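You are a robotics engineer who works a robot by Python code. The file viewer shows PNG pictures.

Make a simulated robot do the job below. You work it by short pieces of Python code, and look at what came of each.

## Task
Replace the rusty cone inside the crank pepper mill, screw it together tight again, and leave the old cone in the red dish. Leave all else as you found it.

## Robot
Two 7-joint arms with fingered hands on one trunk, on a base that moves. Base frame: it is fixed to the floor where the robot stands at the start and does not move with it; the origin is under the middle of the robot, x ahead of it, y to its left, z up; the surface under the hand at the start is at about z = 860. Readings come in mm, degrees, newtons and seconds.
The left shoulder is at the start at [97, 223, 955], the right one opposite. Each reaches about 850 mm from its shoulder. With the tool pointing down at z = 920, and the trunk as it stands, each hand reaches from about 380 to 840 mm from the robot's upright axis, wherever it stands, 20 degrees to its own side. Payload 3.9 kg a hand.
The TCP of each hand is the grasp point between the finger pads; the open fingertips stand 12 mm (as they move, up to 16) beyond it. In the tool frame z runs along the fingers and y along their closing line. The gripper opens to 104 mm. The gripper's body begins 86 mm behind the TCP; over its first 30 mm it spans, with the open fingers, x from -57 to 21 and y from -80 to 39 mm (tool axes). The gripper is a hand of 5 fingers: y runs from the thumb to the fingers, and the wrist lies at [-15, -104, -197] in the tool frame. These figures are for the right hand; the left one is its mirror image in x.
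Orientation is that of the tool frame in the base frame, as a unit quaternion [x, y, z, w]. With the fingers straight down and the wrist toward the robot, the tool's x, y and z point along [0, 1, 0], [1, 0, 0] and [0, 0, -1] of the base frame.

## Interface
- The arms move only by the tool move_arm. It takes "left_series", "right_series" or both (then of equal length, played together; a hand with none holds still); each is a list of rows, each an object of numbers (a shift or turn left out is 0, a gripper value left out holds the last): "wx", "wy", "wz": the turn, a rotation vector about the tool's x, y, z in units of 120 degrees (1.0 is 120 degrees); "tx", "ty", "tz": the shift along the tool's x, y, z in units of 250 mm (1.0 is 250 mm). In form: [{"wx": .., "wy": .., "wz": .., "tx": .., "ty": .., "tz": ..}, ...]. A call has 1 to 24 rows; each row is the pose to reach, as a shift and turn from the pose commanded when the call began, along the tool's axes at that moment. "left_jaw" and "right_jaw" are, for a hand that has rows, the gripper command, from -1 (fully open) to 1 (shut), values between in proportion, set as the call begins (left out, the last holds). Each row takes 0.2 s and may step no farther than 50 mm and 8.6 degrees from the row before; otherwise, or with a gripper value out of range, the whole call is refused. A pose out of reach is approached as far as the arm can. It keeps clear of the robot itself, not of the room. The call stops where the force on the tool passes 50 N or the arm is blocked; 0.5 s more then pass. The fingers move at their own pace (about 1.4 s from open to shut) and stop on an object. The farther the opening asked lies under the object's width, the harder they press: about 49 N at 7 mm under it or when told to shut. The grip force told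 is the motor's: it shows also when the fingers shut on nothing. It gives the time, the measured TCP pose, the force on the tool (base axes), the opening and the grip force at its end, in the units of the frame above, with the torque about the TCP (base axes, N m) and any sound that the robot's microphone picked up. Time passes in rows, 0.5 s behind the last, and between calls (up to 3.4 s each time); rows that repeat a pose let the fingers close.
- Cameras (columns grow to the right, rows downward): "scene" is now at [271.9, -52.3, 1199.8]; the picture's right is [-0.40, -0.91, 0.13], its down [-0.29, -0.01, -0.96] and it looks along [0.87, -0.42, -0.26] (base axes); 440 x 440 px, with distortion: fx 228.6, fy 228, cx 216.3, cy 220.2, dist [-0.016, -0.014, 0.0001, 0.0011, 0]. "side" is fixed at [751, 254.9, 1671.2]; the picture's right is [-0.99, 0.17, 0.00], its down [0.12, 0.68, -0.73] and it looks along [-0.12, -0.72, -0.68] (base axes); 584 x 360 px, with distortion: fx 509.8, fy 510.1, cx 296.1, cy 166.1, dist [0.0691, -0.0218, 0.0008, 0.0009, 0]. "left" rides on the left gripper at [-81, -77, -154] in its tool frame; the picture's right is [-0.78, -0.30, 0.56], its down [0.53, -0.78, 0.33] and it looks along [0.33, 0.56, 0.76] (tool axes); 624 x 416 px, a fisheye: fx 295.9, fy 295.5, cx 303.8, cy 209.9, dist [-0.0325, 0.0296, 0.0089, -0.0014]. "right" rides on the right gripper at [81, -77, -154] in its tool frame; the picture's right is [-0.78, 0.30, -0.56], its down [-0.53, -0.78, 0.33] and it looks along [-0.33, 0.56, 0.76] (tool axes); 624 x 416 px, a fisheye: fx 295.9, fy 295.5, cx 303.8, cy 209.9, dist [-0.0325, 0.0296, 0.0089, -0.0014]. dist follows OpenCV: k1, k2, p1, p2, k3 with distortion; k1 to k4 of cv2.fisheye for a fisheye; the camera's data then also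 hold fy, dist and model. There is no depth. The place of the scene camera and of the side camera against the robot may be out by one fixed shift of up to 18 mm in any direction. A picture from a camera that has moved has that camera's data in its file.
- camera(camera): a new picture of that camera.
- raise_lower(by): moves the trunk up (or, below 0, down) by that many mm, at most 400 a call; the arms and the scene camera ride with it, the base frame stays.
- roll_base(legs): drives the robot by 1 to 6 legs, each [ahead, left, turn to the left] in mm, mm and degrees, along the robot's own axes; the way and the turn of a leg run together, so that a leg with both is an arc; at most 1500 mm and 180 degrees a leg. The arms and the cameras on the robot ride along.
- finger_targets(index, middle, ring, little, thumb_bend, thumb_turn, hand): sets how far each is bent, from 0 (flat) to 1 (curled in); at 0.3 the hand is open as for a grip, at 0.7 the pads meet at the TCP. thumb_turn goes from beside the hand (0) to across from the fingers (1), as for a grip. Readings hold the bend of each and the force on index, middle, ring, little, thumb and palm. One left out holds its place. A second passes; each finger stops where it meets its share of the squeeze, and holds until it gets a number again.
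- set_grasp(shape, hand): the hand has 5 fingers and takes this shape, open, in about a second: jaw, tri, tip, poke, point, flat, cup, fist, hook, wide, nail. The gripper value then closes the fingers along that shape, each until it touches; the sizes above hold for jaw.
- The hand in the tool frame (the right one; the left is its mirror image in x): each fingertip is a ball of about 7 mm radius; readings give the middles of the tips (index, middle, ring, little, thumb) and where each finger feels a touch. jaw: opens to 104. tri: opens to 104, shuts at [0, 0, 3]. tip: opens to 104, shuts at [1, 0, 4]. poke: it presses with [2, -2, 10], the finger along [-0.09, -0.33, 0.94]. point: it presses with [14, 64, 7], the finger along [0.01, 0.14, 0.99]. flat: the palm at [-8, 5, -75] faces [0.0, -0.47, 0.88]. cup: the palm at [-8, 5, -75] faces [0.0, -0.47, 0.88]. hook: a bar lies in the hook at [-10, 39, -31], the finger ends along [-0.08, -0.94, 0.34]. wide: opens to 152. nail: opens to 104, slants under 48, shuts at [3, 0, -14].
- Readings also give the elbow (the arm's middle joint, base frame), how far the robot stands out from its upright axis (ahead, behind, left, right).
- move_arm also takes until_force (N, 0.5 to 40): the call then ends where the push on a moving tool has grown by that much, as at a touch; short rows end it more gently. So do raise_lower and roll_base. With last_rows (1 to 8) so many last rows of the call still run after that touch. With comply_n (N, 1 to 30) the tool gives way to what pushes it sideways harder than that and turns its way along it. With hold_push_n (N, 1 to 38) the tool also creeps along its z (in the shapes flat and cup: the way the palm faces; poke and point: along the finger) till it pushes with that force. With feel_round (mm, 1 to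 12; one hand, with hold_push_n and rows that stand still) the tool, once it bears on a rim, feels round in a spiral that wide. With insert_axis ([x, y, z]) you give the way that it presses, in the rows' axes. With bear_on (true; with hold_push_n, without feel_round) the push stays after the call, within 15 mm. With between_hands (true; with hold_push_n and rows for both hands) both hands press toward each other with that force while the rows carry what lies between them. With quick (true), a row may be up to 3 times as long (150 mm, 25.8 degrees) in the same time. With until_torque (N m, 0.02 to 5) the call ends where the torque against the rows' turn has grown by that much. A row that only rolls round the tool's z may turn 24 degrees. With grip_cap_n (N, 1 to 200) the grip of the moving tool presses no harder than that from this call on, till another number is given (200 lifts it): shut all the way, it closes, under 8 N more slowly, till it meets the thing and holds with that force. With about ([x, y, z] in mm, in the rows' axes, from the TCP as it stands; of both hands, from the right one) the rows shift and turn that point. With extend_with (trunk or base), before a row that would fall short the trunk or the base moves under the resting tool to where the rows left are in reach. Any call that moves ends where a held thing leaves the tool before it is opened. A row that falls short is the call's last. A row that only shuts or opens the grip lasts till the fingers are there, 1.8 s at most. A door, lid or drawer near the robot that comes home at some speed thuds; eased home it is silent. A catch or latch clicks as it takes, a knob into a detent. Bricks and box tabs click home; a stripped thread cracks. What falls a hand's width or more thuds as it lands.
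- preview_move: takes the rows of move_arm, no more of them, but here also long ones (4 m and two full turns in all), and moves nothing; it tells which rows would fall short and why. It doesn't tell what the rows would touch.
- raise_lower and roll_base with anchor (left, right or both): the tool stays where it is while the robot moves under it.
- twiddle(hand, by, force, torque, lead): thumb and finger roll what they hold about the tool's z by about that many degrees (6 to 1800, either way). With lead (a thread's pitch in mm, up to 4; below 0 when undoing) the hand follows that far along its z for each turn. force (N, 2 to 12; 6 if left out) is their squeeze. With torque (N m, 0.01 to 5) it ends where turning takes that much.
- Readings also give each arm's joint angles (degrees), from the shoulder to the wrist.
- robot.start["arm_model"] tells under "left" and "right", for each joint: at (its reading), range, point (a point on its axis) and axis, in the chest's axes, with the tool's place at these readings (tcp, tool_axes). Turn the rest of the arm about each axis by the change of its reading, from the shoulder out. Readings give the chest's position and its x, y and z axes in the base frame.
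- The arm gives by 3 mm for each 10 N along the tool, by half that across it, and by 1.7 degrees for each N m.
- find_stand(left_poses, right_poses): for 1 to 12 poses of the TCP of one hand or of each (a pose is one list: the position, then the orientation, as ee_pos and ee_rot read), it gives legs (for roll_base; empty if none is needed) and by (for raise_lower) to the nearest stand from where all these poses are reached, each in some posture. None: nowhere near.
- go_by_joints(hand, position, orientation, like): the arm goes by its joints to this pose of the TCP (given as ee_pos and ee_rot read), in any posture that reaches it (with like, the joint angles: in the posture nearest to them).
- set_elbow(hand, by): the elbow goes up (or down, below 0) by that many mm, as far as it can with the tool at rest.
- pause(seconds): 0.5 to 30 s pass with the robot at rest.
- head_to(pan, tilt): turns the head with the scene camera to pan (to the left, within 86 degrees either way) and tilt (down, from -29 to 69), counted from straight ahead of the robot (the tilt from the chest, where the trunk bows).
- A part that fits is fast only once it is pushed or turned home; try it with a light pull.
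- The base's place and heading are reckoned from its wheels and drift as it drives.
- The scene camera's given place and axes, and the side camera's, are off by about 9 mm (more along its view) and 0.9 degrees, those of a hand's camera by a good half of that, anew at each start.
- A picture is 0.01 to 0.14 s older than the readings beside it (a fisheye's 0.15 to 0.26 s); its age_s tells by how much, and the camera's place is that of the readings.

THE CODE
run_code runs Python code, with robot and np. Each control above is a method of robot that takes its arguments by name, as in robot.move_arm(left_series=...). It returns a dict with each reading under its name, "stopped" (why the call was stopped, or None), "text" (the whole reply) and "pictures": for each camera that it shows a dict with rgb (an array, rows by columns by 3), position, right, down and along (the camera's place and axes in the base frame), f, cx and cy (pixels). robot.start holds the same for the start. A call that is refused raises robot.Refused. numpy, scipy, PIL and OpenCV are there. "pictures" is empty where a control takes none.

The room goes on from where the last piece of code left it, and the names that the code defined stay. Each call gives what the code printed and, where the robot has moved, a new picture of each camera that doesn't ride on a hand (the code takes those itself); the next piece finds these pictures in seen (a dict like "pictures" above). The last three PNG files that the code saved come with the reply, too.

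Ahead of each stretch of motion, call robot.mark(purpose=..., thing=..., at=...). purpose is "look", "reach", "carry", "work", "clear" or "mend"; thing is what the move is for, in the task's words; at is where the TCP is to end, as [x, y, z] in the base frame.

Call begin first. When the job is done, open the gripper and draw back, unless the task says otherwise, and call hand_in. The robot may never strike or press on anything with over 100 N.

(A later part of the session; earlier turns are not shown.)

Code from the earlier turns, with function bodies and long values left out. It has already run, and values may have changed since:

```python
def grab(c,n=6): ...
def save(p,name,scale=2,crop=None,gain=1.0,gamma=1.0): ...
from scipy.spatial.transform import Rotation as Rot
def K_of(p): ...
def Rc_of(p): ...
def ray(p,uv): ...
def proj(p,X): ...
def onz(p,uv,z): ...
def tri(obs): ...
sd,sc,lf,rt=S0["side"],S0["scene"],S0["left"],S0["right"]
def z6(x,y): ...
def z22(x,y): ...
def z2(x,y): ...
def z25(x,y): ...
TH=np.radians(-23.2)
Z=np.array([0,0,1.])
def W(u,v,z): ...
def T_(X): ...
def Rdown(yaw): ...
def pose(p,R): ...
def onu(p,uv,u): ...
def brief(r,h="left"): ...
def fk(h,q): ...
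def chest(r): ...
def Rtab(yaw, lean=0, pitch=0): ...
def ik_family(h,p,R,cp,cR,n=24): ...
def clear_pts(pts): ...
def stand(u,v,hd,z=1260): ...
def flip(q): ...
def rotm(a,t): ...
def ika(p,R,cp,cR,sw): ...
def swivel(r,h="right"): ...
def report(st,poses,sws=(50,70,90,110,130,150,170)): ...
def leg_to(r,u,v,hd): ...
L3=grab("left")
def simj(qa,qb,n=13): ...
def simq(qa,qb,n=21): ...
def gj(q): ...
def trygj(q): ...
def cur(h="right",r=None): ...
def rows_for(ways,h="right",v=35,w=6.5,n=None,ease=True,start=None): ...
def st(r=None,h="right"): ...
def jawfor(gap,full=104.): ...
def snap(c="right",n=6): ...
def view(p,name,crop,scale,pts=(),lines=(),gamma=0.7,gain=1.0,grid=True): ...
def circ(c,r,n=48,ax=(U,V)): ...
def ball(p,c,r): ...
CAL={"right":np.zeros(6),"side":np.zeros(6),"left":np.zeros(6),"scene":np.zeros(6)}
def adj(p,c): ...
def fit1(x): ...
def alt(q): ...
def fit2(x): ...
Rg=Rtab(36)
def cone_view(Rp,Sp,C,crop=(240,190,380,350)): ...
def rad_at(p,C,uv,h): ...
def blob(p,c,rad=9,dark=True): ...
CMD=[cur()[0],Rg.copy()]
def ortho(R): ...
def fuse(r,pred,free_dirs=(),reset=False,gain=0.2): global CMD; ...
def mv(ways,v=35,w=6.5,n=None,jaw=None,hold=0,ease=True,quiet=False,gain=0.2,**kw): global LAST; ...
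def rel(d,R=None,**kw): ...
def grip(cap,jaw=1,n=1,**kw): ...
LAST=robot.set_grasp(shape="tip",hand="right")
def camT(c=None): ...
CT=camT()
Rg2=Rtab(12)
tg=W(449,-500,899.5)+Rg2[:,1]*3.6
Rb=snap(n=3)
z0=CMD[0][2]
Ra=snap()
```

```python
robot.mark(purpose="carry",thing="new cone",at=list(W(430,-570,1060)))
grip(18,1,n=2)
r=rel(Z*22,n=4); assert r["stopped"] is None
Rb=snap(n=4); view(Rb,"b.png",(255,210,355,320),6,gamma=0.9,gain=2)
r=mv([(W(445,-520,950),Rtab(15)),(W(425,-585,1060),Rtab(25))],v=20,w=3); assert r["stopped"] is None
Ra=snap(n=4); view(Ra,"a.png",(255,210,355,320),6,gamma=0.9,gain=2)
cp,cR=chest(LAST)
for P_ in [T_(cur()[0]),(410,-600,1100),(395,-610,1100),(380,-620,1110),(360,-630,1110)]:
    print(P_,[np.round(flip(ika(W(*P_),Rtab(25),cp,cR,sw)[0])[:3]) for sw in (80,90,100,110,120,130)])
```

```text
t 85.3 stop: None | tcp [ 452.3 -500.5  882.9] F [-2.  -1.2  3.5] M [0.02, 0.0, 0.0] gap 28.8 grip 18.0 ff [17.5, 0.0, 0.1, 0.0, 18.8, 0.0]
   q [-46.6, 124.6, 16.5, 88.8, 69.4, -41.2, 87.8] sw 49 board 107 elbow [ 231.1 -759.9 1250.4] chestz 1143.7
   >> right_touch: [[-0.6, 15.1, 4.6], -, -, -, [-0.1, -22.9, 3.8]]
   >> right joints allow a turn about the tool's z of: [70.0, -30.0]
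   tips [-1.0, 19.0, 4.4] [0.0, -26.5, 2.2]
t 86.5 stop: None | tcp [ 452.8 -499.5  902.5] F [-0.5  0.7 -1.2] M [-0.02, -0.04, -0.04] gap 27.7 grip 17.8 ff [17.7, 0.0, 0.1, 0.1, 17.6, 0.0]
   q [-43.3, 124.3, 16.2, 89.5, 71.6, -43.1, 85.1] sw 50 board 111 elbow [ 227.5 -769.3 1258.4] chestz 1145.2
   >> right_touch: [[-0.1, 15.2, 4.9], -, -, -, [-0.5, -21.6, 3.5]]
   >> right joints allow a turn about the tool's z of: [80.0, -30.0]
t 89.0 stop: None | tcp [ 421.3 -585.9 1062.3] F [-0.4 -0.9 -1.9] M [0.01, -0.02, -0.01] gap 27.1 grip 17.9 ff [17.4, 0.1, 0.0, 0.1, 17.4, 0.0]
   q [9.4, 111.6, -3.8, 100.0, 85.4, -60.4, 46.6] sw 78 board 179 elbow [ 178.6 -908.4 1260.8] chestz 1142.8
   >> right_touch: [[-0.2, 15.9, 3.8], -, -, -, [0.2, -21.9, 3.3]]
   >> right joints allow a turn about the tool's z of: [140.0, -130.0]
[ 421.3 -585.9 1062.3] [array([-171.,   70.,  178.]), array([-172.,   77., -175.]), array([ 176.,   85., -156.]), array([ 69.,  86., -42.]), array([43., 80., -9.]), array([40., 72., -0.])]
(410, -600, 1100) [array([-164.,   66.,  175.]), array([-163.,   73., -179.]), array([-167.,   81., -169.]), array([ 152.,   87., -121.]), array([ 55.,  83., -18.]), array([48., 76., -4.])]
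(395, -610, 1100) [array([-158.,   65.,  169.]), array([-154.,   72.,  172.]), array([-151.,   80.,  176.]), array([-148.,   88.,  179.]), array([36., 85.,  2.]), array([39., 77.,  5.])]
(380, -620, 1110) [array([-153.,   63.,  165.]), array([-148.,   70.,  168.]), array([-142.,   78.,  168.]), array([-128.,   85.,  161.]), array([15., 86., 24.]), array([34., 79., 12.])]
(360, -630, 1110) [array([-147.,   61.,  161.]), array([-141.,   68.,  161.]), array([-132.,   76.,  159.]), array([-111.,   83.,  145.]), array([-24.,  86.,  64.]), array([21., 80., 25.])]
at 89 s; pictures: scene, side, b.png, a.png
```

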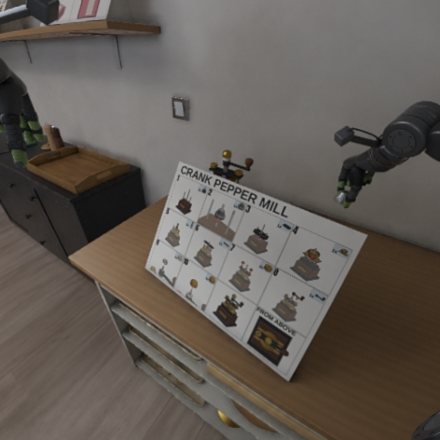

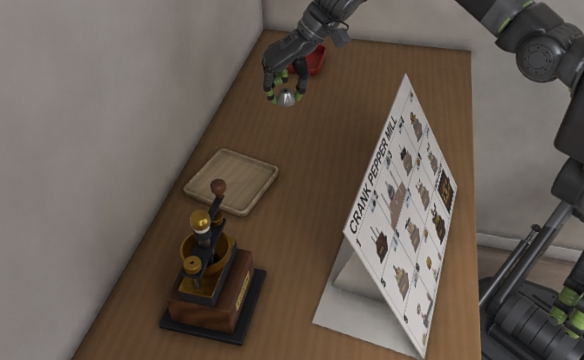

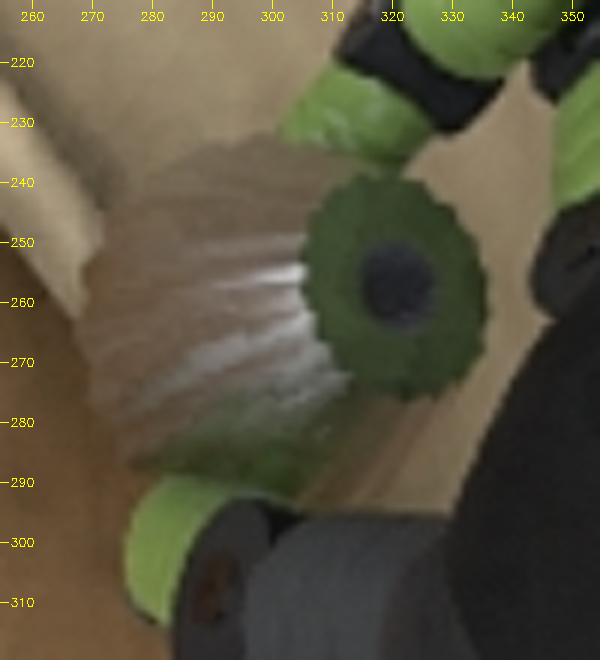

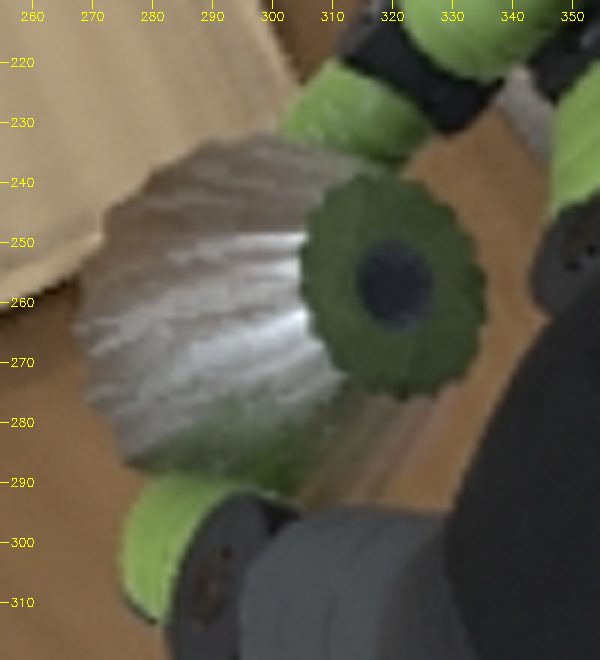

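```python
robot.mark(purpose="carry",thing="new cone",at=list(W(402,-606,1235)))
r=mv([(W(402,-606,1108),Rtab(25))],v=20,w=3); assert r["stopped"] is None
LAST=robot.set_elbow(hand="right",by=-190); st()
```

```text
t 90.3 stop: None | tcp [ 400.4 -605.9 1109.1] F [-0.1 -0.  -1.7] M [0.02, 0.01, 0.01] gap 27.1 grip 18.3 ff [17.3, 0.0, 0.0, 0.1, 17.4, 0.0]
   q [20.5, 114.0, -7.4, 102.2, 90.1, -66.4, 43.3] sw 82 board 197 elbow [ 160.6 -929.1 1273.1] chestz 1142.8
   >> right_touch: [[0.5, 15.9, 4.0], -, -, -, [0.1, -21.7, 3.1]]
   >> right joints allow a turn about the tool's z of: [140.0, -130.0]
t 92.4 stop: None | tcp [ 399.9 -606.2 1108.3] F [ 0.1 -0.9 -2.5] M [0.03, -0.01, 0.0] gap 27.1 grip 18.3 ff [17.3, 0.0, 0.0, 0.0, 17.4, 0.1]
   q [-6.6, 92.3, 39.5, 102.1, 73.2, -90.1, 39.7] sw 112 board 187 elbow [ 203.1 -907.5 1163.2] chestz 1142.2
   >> right_touch: [[0.1, 14.8, 4.2], -, -, -, [0.2, -21.5, 2.4]]
   >> right hand out of reach, approached as far as the arm can: row 1
at 92 s; pictures: scene, side
```

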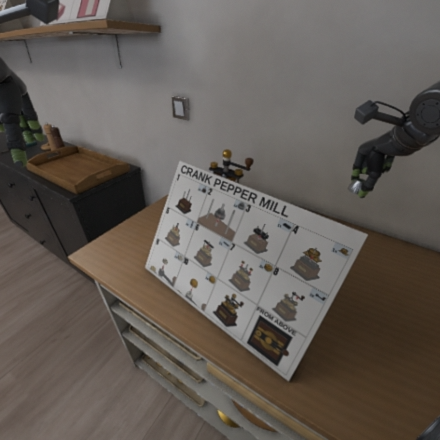

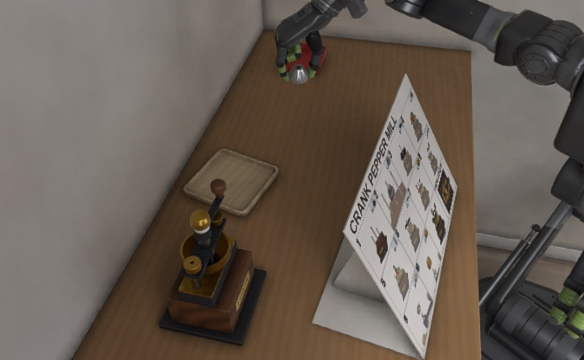

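```python
cp,cR=chest(LAST); q0=np.array(LAST["right_joint angles"])
q1=flip(ika(W(395,-595,1125),Rtab(25),cp,cR,130)[0]); print(q1); simj(q0,q1,7)
for s in (0.25,0.5,0.75): print(np.degrees(np.arccos(-(cR@fk("right",q0+(q1-q0)*s)[1])[2,2])))
def gjp(p,R,like):
    global LAST,CMD
    r=robot.go_by_joints(hand="right",position=[float(x) for x in p],orientation=[float(x) for x in Rot.from_matrix(R).as_quat()],like=[float(x) for x in like])
    LAST=r; CMD=[np.array(p,float),R]; st(); return r
if simq(q0,q1)[0]<40:
    gjp(W(395,-595,1125),Rtab(25),q1)
```

```text
[  61.2   76.9  -14.9  100.4   61.7 -105.6   34.9]
0.00 [ 398.  -607.4 1109.7] dev 0 maxu 478 minz 1099 board 149 187 j6 -90
0.17 [ 402.5 -621.8 1107.8] dev 15 maxu 482 minz 1097 board 155 190 j6 -92
0.33 [ 404.5 -628.6 1105.1] dev 22 maxu 484 minz 1094 board 157 190 j6 -95
0.50 [ 404.4 -628.  1103.8] dev 22 maxu 484 minz 1092 board 157 187 j6 -97
0.67 [ 402.7 -621.  1105.7] dev 15 maxu 483 minz 1094 board 154 181 j6 -100
0.83 [ 399.6 -609.5 1112.5] dev 3 maxu 480 minz 1101 board 149 173 j6 -103
1.00 [ 395.2 -595.3 1125. ] dev 0 maxu 476 minz 1114 board 142 166 j6 -105
0.4958681125920481
1.6148381156843523
1.5643325481288215
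t 95.3 stop: None | tcp [ 395.2 -595.9 1125.1] F [ 0.4 -0.8 -1. ] M [0.0, 0.0, 0.02] gap 27.1 grip 18.3 ff [17.5, 0.1, 0.1, 0.0, 17.3, 0.0]
   q [60.8, 77.4, -14.7, 101.0, 62.2, -105.6, 35.5] sw 130 board 168 elbow [ 229.  -859.7 1115. ] chestz 1144.4
   >> right_touch: [[0.2, 16.0, 4.0], -, -, -, [-0.1, -22.0, 2.6]]
at 95 s; pictures: scene, side
```

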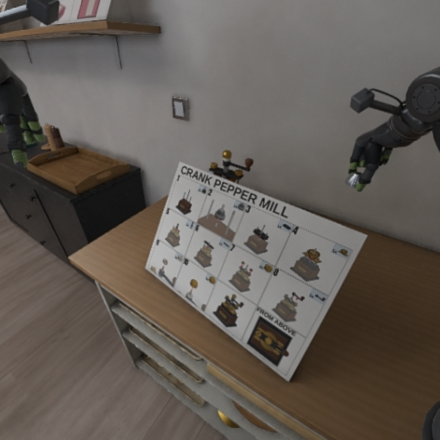

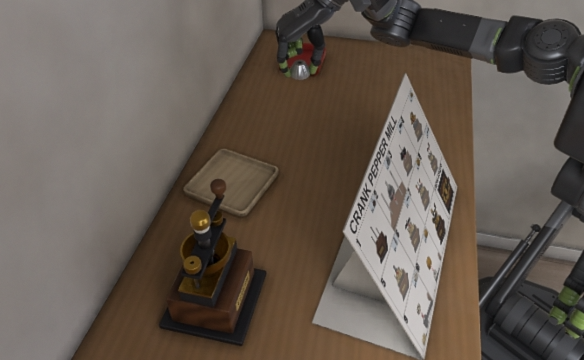

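```python
LAST=robot.raise_lower(by=122); st(); CMD=list(cur())
def rob2base(r,p):
    x,y,h=r["robot x, y, heading"]; return np.array([x,y,0])+rotm([0,0,1],np.radians(h))@np.array(p,float)
def base2rob(r,p):
    x,y,h=r["robot x, y, heading"]; return rotm([0,0,1],-np.radians(h))@(np.array(p,float)-[x,y,0])
h=LAST["robot x, y, heading"][2]
pr=rob2base(LAST,(470,-300,1240)); Rr=Rdown(h-15)
pl=rob2base(LAST,(440,190,1100)); Rl=Rdown(h)
rr=rows_for([(pr,Rr)],n=12,start=tuple(CMD)); rl=rows_for([(pl,Rl)],"left",n=12)
print(robot.preview_move(right_series=rr,left_series=rl)["text"])
print("cab",T_(onz(L3,z2(790,432),0)))
def sweep(start,legs,pts):
    u,v,hd=start
    for a,l,th in legs:
        for i in range(5):
            for k in range(10):
                c,s=np.cos(np.radians(hd+th/100)),np.sin(np.radians(hd+th/100)); u+=(a*c-l*s)/50; v+=(a*s+l*c)/50; hd+=th/50
            c,s=np.cos(np.radians(hd)),np.sin(np.radians(hd))
            print(np.round([u,v,hd]),"counter",int(np.hypot(58-u,max(v-15,0))),{n:np.round([u+p[0]*c-p[1]*s,v+p[0]*s+p[1]*c]).tolist() for n,p in pts.items()})
l1=leg_to(LAST,-275,120,25); fake={"robot x, y, heading":list(W(-275,120,0)[:2])+[25+np.degrees(TH)]}; l2=leg_to(fake,-150,330,-15); print(l1,l2)
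sweep((-273.5,-642.4,56),[l1,l2],dict(L=(500,190),R=(470,-300),Re=(200,-500)))
```

```text
t 97.5 stop: None | tcp [ 394.9 -594.1 1245.2] F [ 0.4 -0.9 -1.4] M [0.0, -0.01, -0.01] gap 27.1 grip 18.5 ff [17.4, 0.1, 0.0, 0.0, 17.4, 0.1]
   q [58.6, 70.1, -11.8, 98.1, 54.8, -109.7, 31.8] sw 134 board 212 elbow [ 227.2 -841.6 1221.7] chestz 1262.7
   >> right_touch: [[0.5, 15.9, 4.5], -, -, -, [0.2, -22.3, 2.6]]
every row is in reach
left fingertips at the last pose, as now bent (base frame): [[295.0, 70.0, 1100.0], [286.0, 85.0, 1099.0], [278.0, 99.0, 1103.0], [267.0, 110.0, 1122.0], [193.0, 11.0, 1101.0]]
right fingertips at the last pose, as now bent (base frame): [[555.0, -346.0, 1238.0], [535.0, -360.0, 1300.0], [540.0, -378.0, 1307.0], [542.0, -389.0, 1312.0], [510.0, -360.0, 1239.0]]
cab [260.2 425.5   0. ]
[500.0230210097794, 587.858224001681, -31.0] [145.7693187986353, 202.39158439459976, -40.0]
[-307. -492.   50.] counter 364 {'L': [-129.0, 13.0], 'R': [226.0, -326.0], 'Re': [204.0, -662.0]}
[-324. -338.   44.] counter 381 {'L': [-93.0, 144.0], 'R': [223.0, -232.0], 'Re': [166.0, -563.0]}
[-324. -184.   37.] counter 382 {'L': [-42.0, 270.0], 'R': [231.0, -137.0], 'Re': [138.0, -460.0]}
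[-308.  -31.   31.] counter 365 {'L': [21.0, 391.0], 'R': [250.0, -44.0], 'Re': [122.0, -355.0]}
[-275.  120.   25.] counter 349 {'L': [98.0, 503.0], 'R': [278.0, 47.0], 'Re': [118.0, -249.0]}
[-262.  168.   17.] counter 355 {'L': [160.0, 496.0], 'R': [275.0, 19.0], 'Re': [75.0, -252.0]}
[-243.  214.    9.] counter 360 {'L': [221.0, 480.0], 'R': [268.0, -9.0], 'Re': [33.0, -248.0]}
[-218.  257.    1.] counter 366 {'L': [279.0, 456.0], 'R': [258.0, -35.0], 'Re': [-9.0, -239.0]}
[-186.  296.   -7.] counter 372 {'L': [333.0, 423.0], 'R': [244.0, -59.0], 'Re': [-49.0, -225.0]}
[-150.  330.  -15.] counter 377 {'L': [382.0, 384.0], 'R': [226.0, -81.0], 'Re': [-86.0, -205.0]}
at 97 s; pictures: scene, side
```

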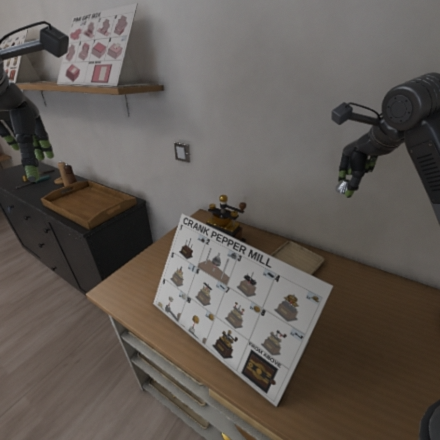

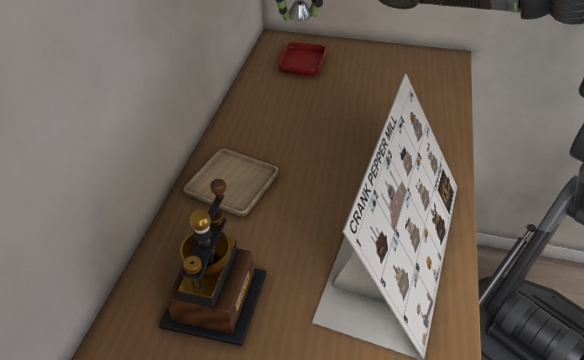

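```python
robot.mark(purpose="carry",thing="new cone",at=list(W(330,-80,1240)))
LAST=robot.move_arm(right_series=rr,left_series=rl); st(); st(h="left"); CMD=[pr,Rr]
print(LAST["left_joint angles"],base2rob(LAST,LAST["left_elbow"]),base2rob(LAST,LAST["right_elbow"]),LAST["stands out"])
R10=snap(); save(R10,"a.png",2,gamma=0.8)
```

```text
t 100.9 stop: None | tcp [ 237.5 -421.1 1241.7] F [ 0.3  0.2 -2.1] M [0.01, -0.01, 0.0] gap 27.1 grip 18.3 ff [17.2, 0.0, 0.0, 0.0, 17.2, 0.0]
   q [88.4, 56.3, -54.5, 108.4, 65.4, -104.9, 55.1] sw 114 board 179 elbow [ 239.7 -745.7 1276.7] chestz 1268.7
   >> right_touch: [[-0.2, 16.7, 4.3], -, -, -, [-0.6, -22.3, 2.5]]
   >> left joints allow a turn about the tool's z of: [40.0, -310.0]
   >> right joints allow a turn about the tool's z of: [120.0, -130.0]
t 100.9 stop: None | tcp [-184.8 -174.3 1101.7] F [-1.4  0.6 -0.4] M [-0.02, -0.01, -0.04] gap 103.6 grip 0.0 ff [0.0, 0.0, 0.1, 0.0, 0.0, 0.0]
   >> right_touch: [[-0.2, 16.7, 4.3], -, -, -, [-0.6, -22.3, 2.5]]
   >> left joints allow a turn about the tool's z of: [40.0, -310.0]
   >> right joints allow a turn about the tool's z of: [120.0, -130.0]
[96.7, 54.6, -91.3, 125.0, -119.9, 79.3, -106.6] [ 212.5  483.7 1293.8] [ 201.3 -483.2 1276.7] [519.0, 307.0, 542.0, 565.0]
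at 101 s; pictures: scene, side, a.png
```

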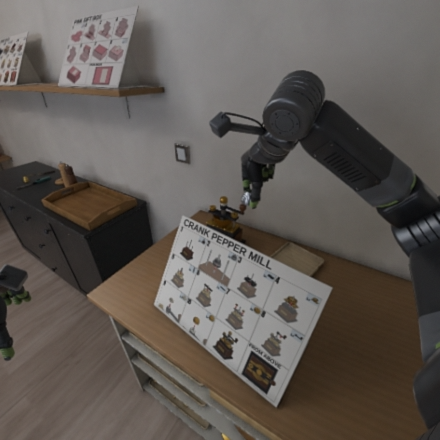

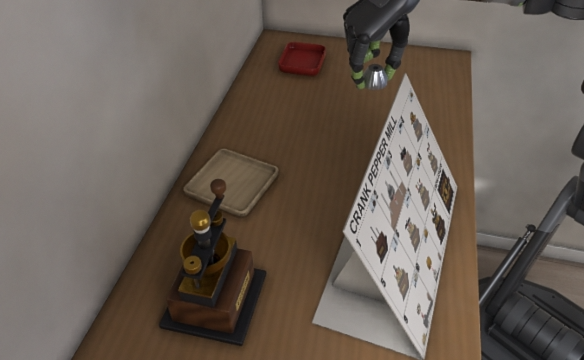

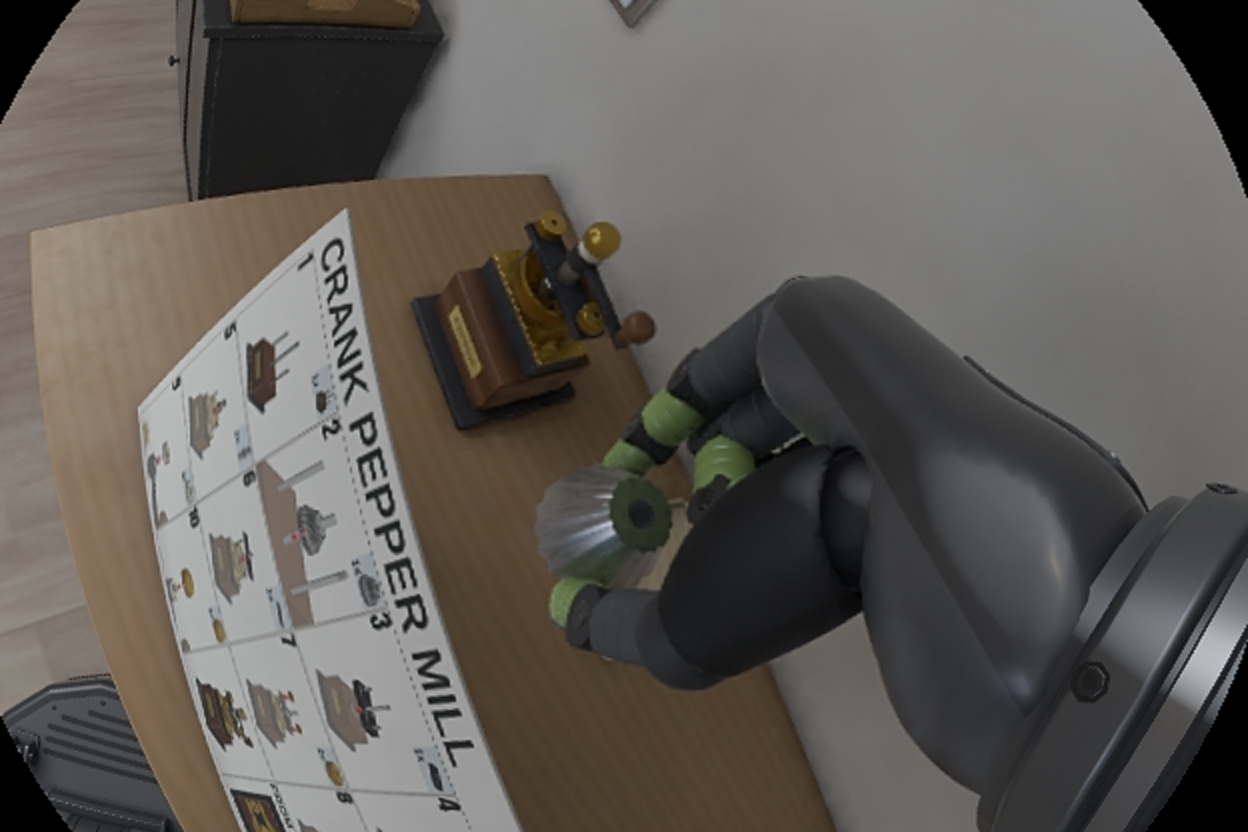

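```python
L10=grab("left",3)
G=[W(u,v,0) for u in (-600,-300,0) for v in (0,300,600,900)]
view(L10,"a.png",(0,0,624,416),2,pts=[proj(L10,g_) for g_ in G],gamma=0.8)
print([np.round(proj(L10,g_)).tolist() for g_ in G])
view(L3,"b.png",(0,200,624,416),2,pts=[proj(L3,g_) for g_ in G],gamma=0.8)
```

```text
[[372.0, 372.0], [324.0, 336.0], [283.0, 304.0], [251.0, 277.0], [409.0, 315.0], [355.0, 283.0], [311.0, 256.0], [275.0, 233.0], [442.0, 252.0], [386.0, 226.0], [338.0, 205.0], [299.0, 188.0]]
at 101 s; pictures: a.png, b.png
```

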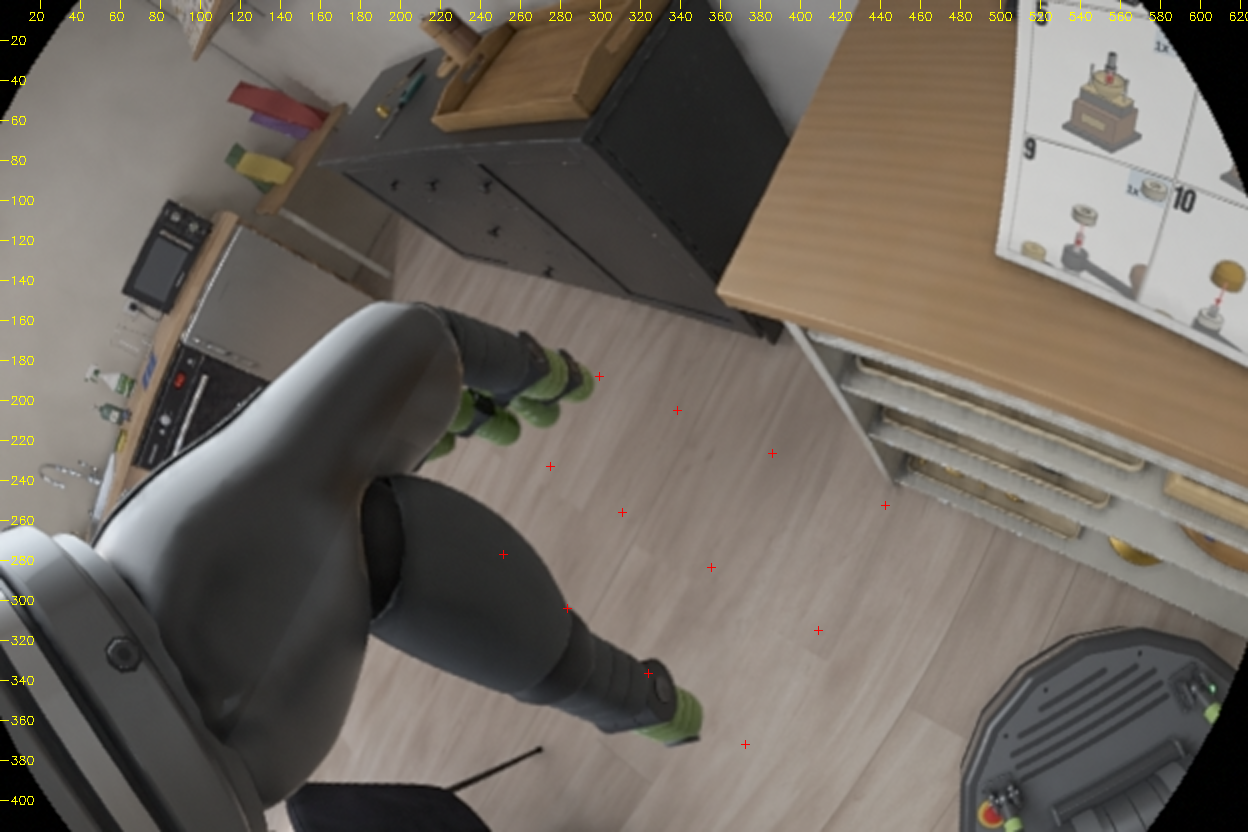

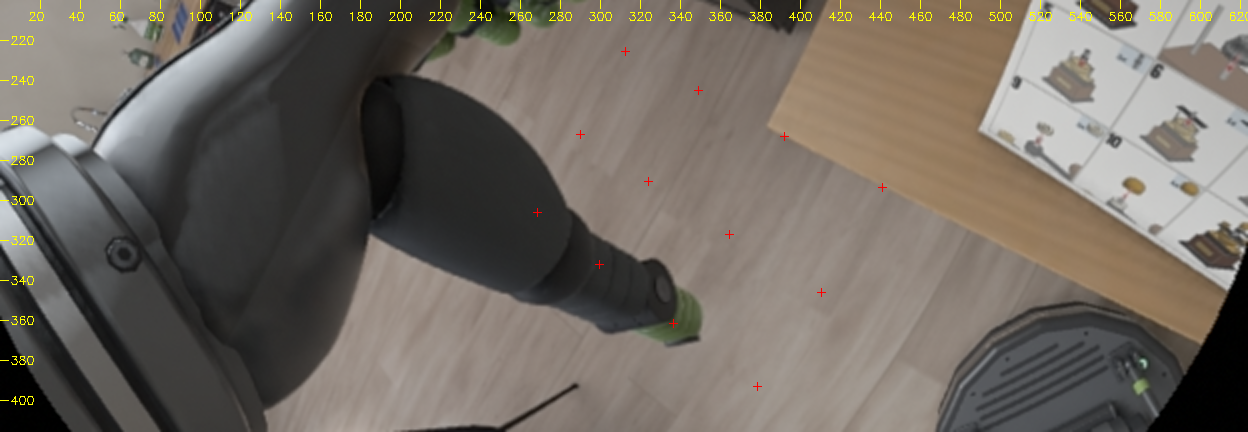

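```python
robot.mark(purpose="carry",thing="new cone",at=list(W(226,-81,1240)))
LAST=robot.roll_base(legs=[l1,l2]); st(); CMD=list(cur())
x,y,h=LAST["robot x, y, heading"]; print(T_([x,y,0]),h-np.degrees(TH))
LAST=robot.head_to(pan=-20,tilt=58)
S3=grab("scene",4); R11=snap(); L11=grab("left",4); SD11=snap("side")
save(S3,"a.png",2.5,gamma=0.8); save(R11,"b.png",2,gamma=0.8); save(L11,"c.png",2,gamma=0.8)
```

```text
t 107.6 stop: None | tcp [ 232.4  -95.6 1241.3] F [-0.   0.8 -1.9] M [0.0, -0.02, -0.02] gap 26.9 grip 17.7 ff [17.3, 0.0, 0.1, 0.0, 17.3, 0.0]
   q [88.4, 56.3, -54.5, 108.4, 65.4, -104.9, 55.1] sw 114 board 310 elbow [ -72.2 -203.9 1274.9] chestz 1267.1
   >> right_touch: [[-1.5, 16.0, 3.4], -, -, -, [-1.1, -22.3, 3.1]]
[-145.3  321.5    0. ] -14.500000000000004
at 109 s; pictures: scene, side, a.png, b.png, c.png
```

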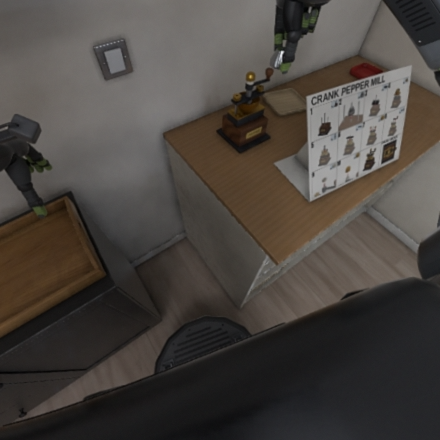

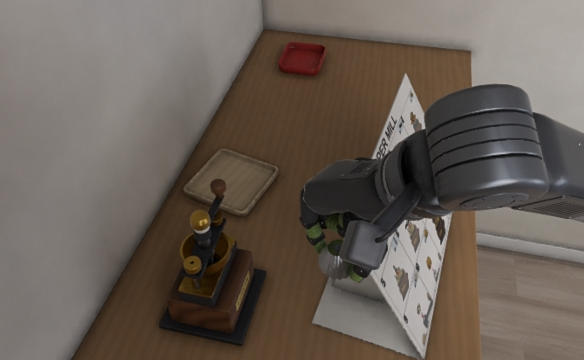

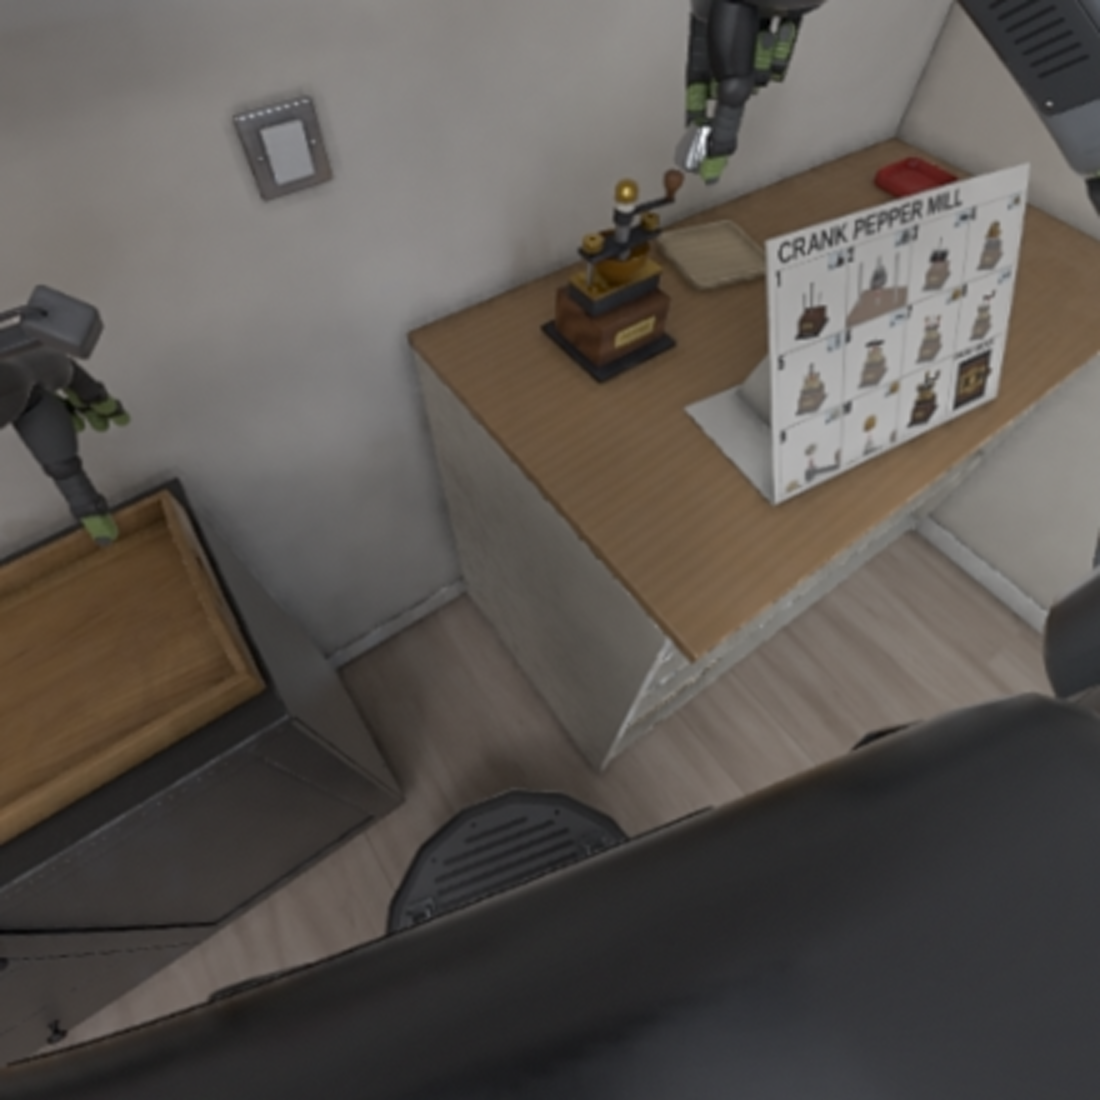

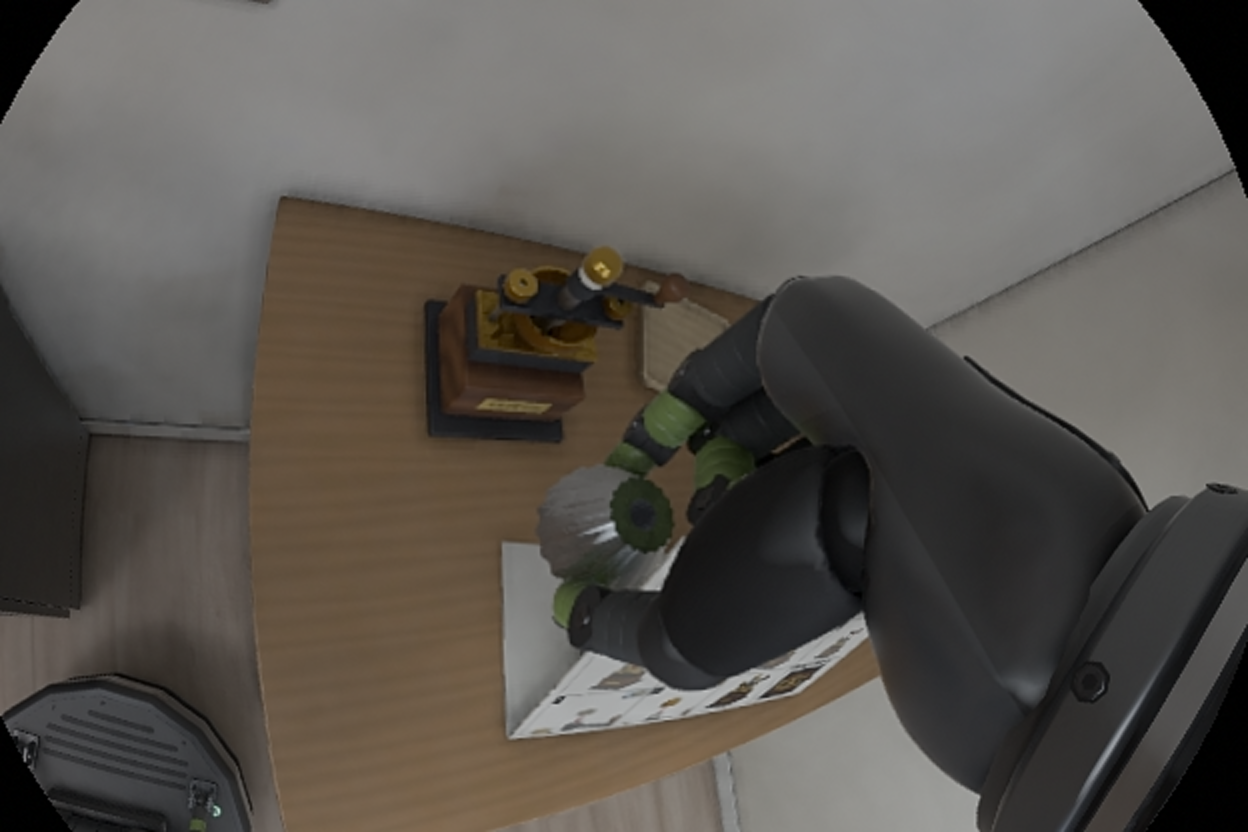

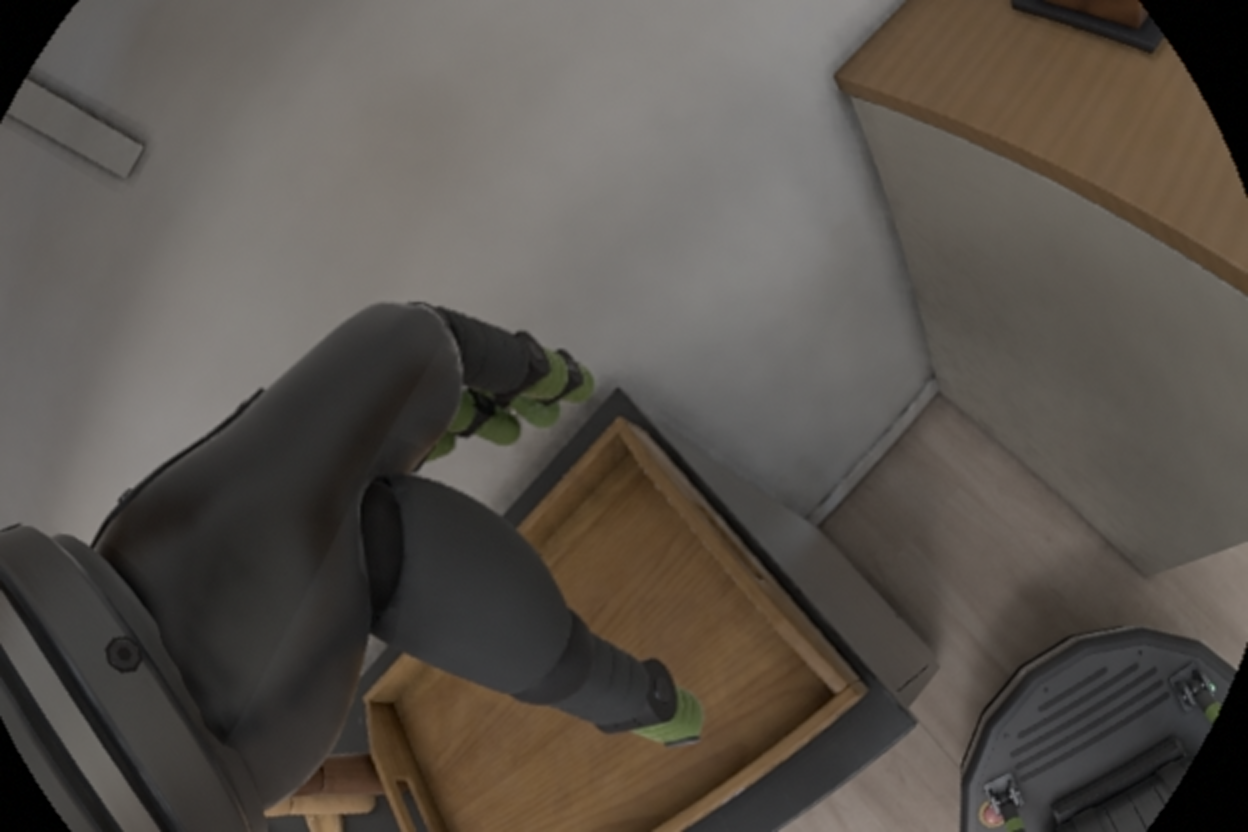

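```python
a=adj(R11,CAL["right"])
print("counter foot",T_(onz(S3,z25(601,771),0)),T_(onz(L11,z2(1147,578),0)),T_(tri([(S3,z25(601,771)),(L11,z2(1147,578))])[0]))
print("cab foot",T_(onz(S3,z25(404,799),0)),T_(onz(L11,z2(940,665),0)),T_(onz(a,z2(80,608),0)))
print("cab top",T_(tri([(S3,z25(290,714)),(L11,z2(917,719))])[0]))
print("base edge",T_(onz(a,[z2(110,674),z2(200,713),z2(250,800),z2(10,710)],100)),T_(onz(L11,[z2(1130,627),z2(1020,668),z2(963,770)],100)))
print("dome",tri([(a,z2(603,265)),(S3,z25(626,192))]),T_(tri([(a,z2(603,265)),(S3,z25(626,192))])[0]))
print("btl",T_(tri([(adj(R10,CAL["right"]),z2(347,208)),(adj(sd,CAL["side"]),z22(756,512))])[0]),"dome before",T_(tri([(adj(R10,CAL["right"]),z2(602,240)),(adj(sd,CAL["side"]),z6(360,478))])[0]))
print("table",T_(onz(a,[z2(281,197),z2(283,830),z2(503,541),z2(507,739)],861)))
PS={"dome":(W(458,-230,1125),Rtab(-30)),"bridge":(W(458,-230,1022),Rtab(0)),"nutR":(W(458,-280,1030),Rtab(-10)),"cone55":(W(458,-230,945),Rtab(-90,55)),"ring40":(W(458,-230,950),Rtab(-90,40)),"coneUp":(W(458,-230,1110),Rtab(-90,55)),"t1":(W(540,-70,875),Rtab(-20)),"t2":(W(200,-80,875),Rtab(-20)),"t3":(W(400,-80,875),Rtab(-90,50))}
for s_ in [(-60,322,-14.5),(-60,310,-10),(-70,320,-5)]: report(s_,PS)
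```

```text
counter foot [56.8 -0.6  0. ] [ 29.8 -10.5   0. ] [ 46.7  18.6 105.4]
cab foot [270.8 417.1   0. ] [220.4 405.3   0. ] [241.5 408.4   0. ]
cab top [210.7 390.8 831.7]
base edge [[ 111.7  318.3  100. ]
 [  36.4  134.8  100. ]
 [-148.6   54.9  100. ]
 [  33.   535.5  100. ]] [[ 10.4 100.5 100. ]
 [109.9 294.4 100. ]
 [ 35.8 489.7 100. ]]
dome (array([ 815.3, -270.7, 1082.4]), [array([0.2, 0.2]), array([-0.1, -0. ])]) [ 463.8 -236.1 1082.4]
btl [ 238.7 -216.2 1129.3] dome before [ 456.6 -226.4 1084.4]
table [[ 650.    14.7  861. ]
 [  31.1    4.4  861. ]
 [ 284.5 -236.6  861. ]
 [  88.3 -215.6  861. ]]
STAND (-60, 322, -14.5) shoulder [-106.1  104.9 1260.4]
  dome     555  207/  2(j3) 199/ 26(j3) 178/ 51(j6) 153/ 41(j6) 131/ 32(j6) 120/ 26(j6) 126/ 22(j6)
  bridge   579  118/  7(j3) 107/ 31(j3)  91/ 52(j4)  75/ 52(j4)  60/ 46(j6)  53/ 39(j6)  59/ 33(j6)
  nutR     597  122/  8(j3) 111/ 32(j3)  98/ 43(j4)  84/ 43(j4)  71/ 43(j4)  60/ 43(j4)  58/ 38(j6)
  cone55   504   80/  6(j7)  74/ -5(j7)  74/ 11(j7)  81/ 28(j7)  93/ 45(j7) 110/ 48(j2) 123/ 35(j2)
  ring40   512   86/  3(j7)  77/ 18(j7)  76/ 31(j7)  81/ 45(j7)  93/ 48(j6) 111/ 48(j6) 127/ 36(j2)
  coneUp   459  116/ -7(j7) 116/  9(j7) 113/ 24(j7) 104/ 40(j7) 101/ 43(j6) 108/ 41(j6) 116/ 39(j2)
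  t1       594  172/ 14(j3) 156/ 35(j3) 151/ 44(j4) 157/ 44(j4) 171/ 41(j2) 191/ 34(j2) 215/ 27(j2)
  t2       321  150/-12(j3) 150/ 17(j4) 150/ 17(j4) 150/ 17(j4) 150/ 17(j4) 150/ 17(j4) 150/ 17(j4)
  t3       445  160/  6(j3) 148/  0(j7) 149/  0(j7) 162/ 15(j7) 187/ 31(j7) 219/ 43(j2) 236/ 30(j2)
STAND (-60, 310, -10) shoulder [ -88.9   90.  1260.4]
  dome     533  207/ -3(j3) 200/ 21(j3) 176/ 49(j6) 147/ 38(j6) 119/ 29(j6) 104/ 22(j6) 112/ 18(j6)
  bridge   556  122/  1(j3) 109/ 28(j3)  91/ 60(j3)  72/ 54(j6)  52/ 44(j6)  43/ 35(j6)  50/ 29(j6)
  nutR     574  127/  2(j3) 114/ 29(j3)  98/ 54(j4)  80/ 54(j4)  63/ 46(j6)  46/ 39(j6)  43/ 33(j6)
  cone55   484   73/  6(j3)  67/ -6(j7)  67/ 10(j7)  74/ 27(j7)  88/ 44(j7) 107/ 49(j2) 123/ 36(j2)
  ring40   491   81/  0(j7)  70/ 14(j7)  68/ 29(j7)  73/ 44(j7)  87/ 45(j6) 108/ 45(j6) 126/ 37(j2)
  coneUp   436  116/ -9(j3) 116/  6(j7) 110/ 22(j7)  99/ 38(j7)  96/ 40(j6) 104/ 38(j6) 116/ 39(j6)
  t1       575  158/ 13(j3) 135/ 35(j3) 127/ 54(j4) 133/ 52(j2) 151/ 47(j2) 178/ 39(j2) 210/ 30(j2)
  t2       303  150/-17(j3) 150/ 13(j4) 150/ 13(j4) 150/ 13(j4) 150/ 13(j4) 150/ 13(j4) 150/ 13(j4)
  t3       430  145/  5(j3) 133/  2(j7) 135/ -1(j7) 150/ 14(j7) 176/ 29(j7) 211/ 42(j4) 236/ 30(j2)
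STAND (-70, 320, -5) shoulder [ -79.6   98.3 1260.4]
  dome     529  207/-10(j3) 200/ 14(j3) 177/ 49(j6) 147/ 38(j6) 118/ 28(j6) 104/ 21(j6) 113/ 17(j6)
  bridge   554  123/ -3(j3) 109/ 25(j3)  91/ 62(j3)  71/ 54(j6)  52/ 44(j6)  43/ 35(j6)  51/ 28(j6)
  nutR     573  127/ -1(j3) 115/ 26(j3)  98/ 54(j4)  80/ 54(j4)  62/ 46(j6)  46/ 38(j6)  44/ 33(j6)
  cone55   480   74/  5(j3)  68/ -6(j7)  69/ 10(j7)  76/ 27(j7)  91/ 45(j7) 109/ 51(j2) 124/ 38(j2)
  ring40   488   82/  0(j7)  71/ 15(j7)  70/ 30(j7)  75/ 44(j7)  89/ 45(j6) 110/ 45(j6) 128/ 40(j2)
  coneUp   433  116/-16(j3) 116/  7(j7) 111/ 23(j7) 100/ 39(j7)  98/ 40(j6) 105/ 39(j6) 116/ 39(j6)
  t1       568  158/ 13(j3) 134/ 36(j3) 126/ 56(j4) 132/ 56(j4) 151/ 52(j2) 180/ 44(j2) 213/ 34(j2)
  t2       301  150/-31(j3) 150/ 13(j4) 150/ 13(j4) 150/ 13(j4) 150/ 13(j4) 150/ 13(j4) 150/ 13(j4)
  t3       424  145/  5(j3) 134/  1(j7) 138/ -1(j7) 153/ 14(j7) 180/ 30(j7) 215/ 41(j4) 236/ 30(j2)
at 109 s; pictures: none, as the robot has not moved
```

```python
robot.mark(purpose="carry",thing="new cone",at=list(W(350,-40,1240)))
LAST=robot.roll_base(legs=[leg_to(LAST,-87,320,-6)]); st(); CMD=list(cur())
x,y,h=LAST["robot x, y, heading"]; print(T_([x,y,0]),h-np.degrees(TH))
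LAST=robot.head_to(pan=-36,tilt=40)
S4=grab("scene",4); R12=snap(); SD12=snap("side")
save(S4,"a.png",2.5,gamma=0.8); save(R12,"b.png",2,gamma=0.8)
```

```text
t 110.6 stop: None | tcp [ 350.7  -35.9 1241. ] F [-0.4 -0.4 -2. ] M [0.0, 0.03, 0.01] gap 26.9 grip 18.2 ff [17.1, 0.1, 0.0, 0.1, 17.0, 0.0]
   q [88.4, 56.4, -54.5, 108.5, 65.4, -104.9, 55.2] sw 114 board 226 elbow [  64.6 -190.4 1277.3] chestz 1268.6
   >> right_touch: [[-0.8, 16.6, 4.6], -, -, -, [-0.4, -21.7, 3.3]]
[-86.5 319.3   0. ] -6.400000000000002
at 112 s; pictures: scene, side, a.png, b.png
```

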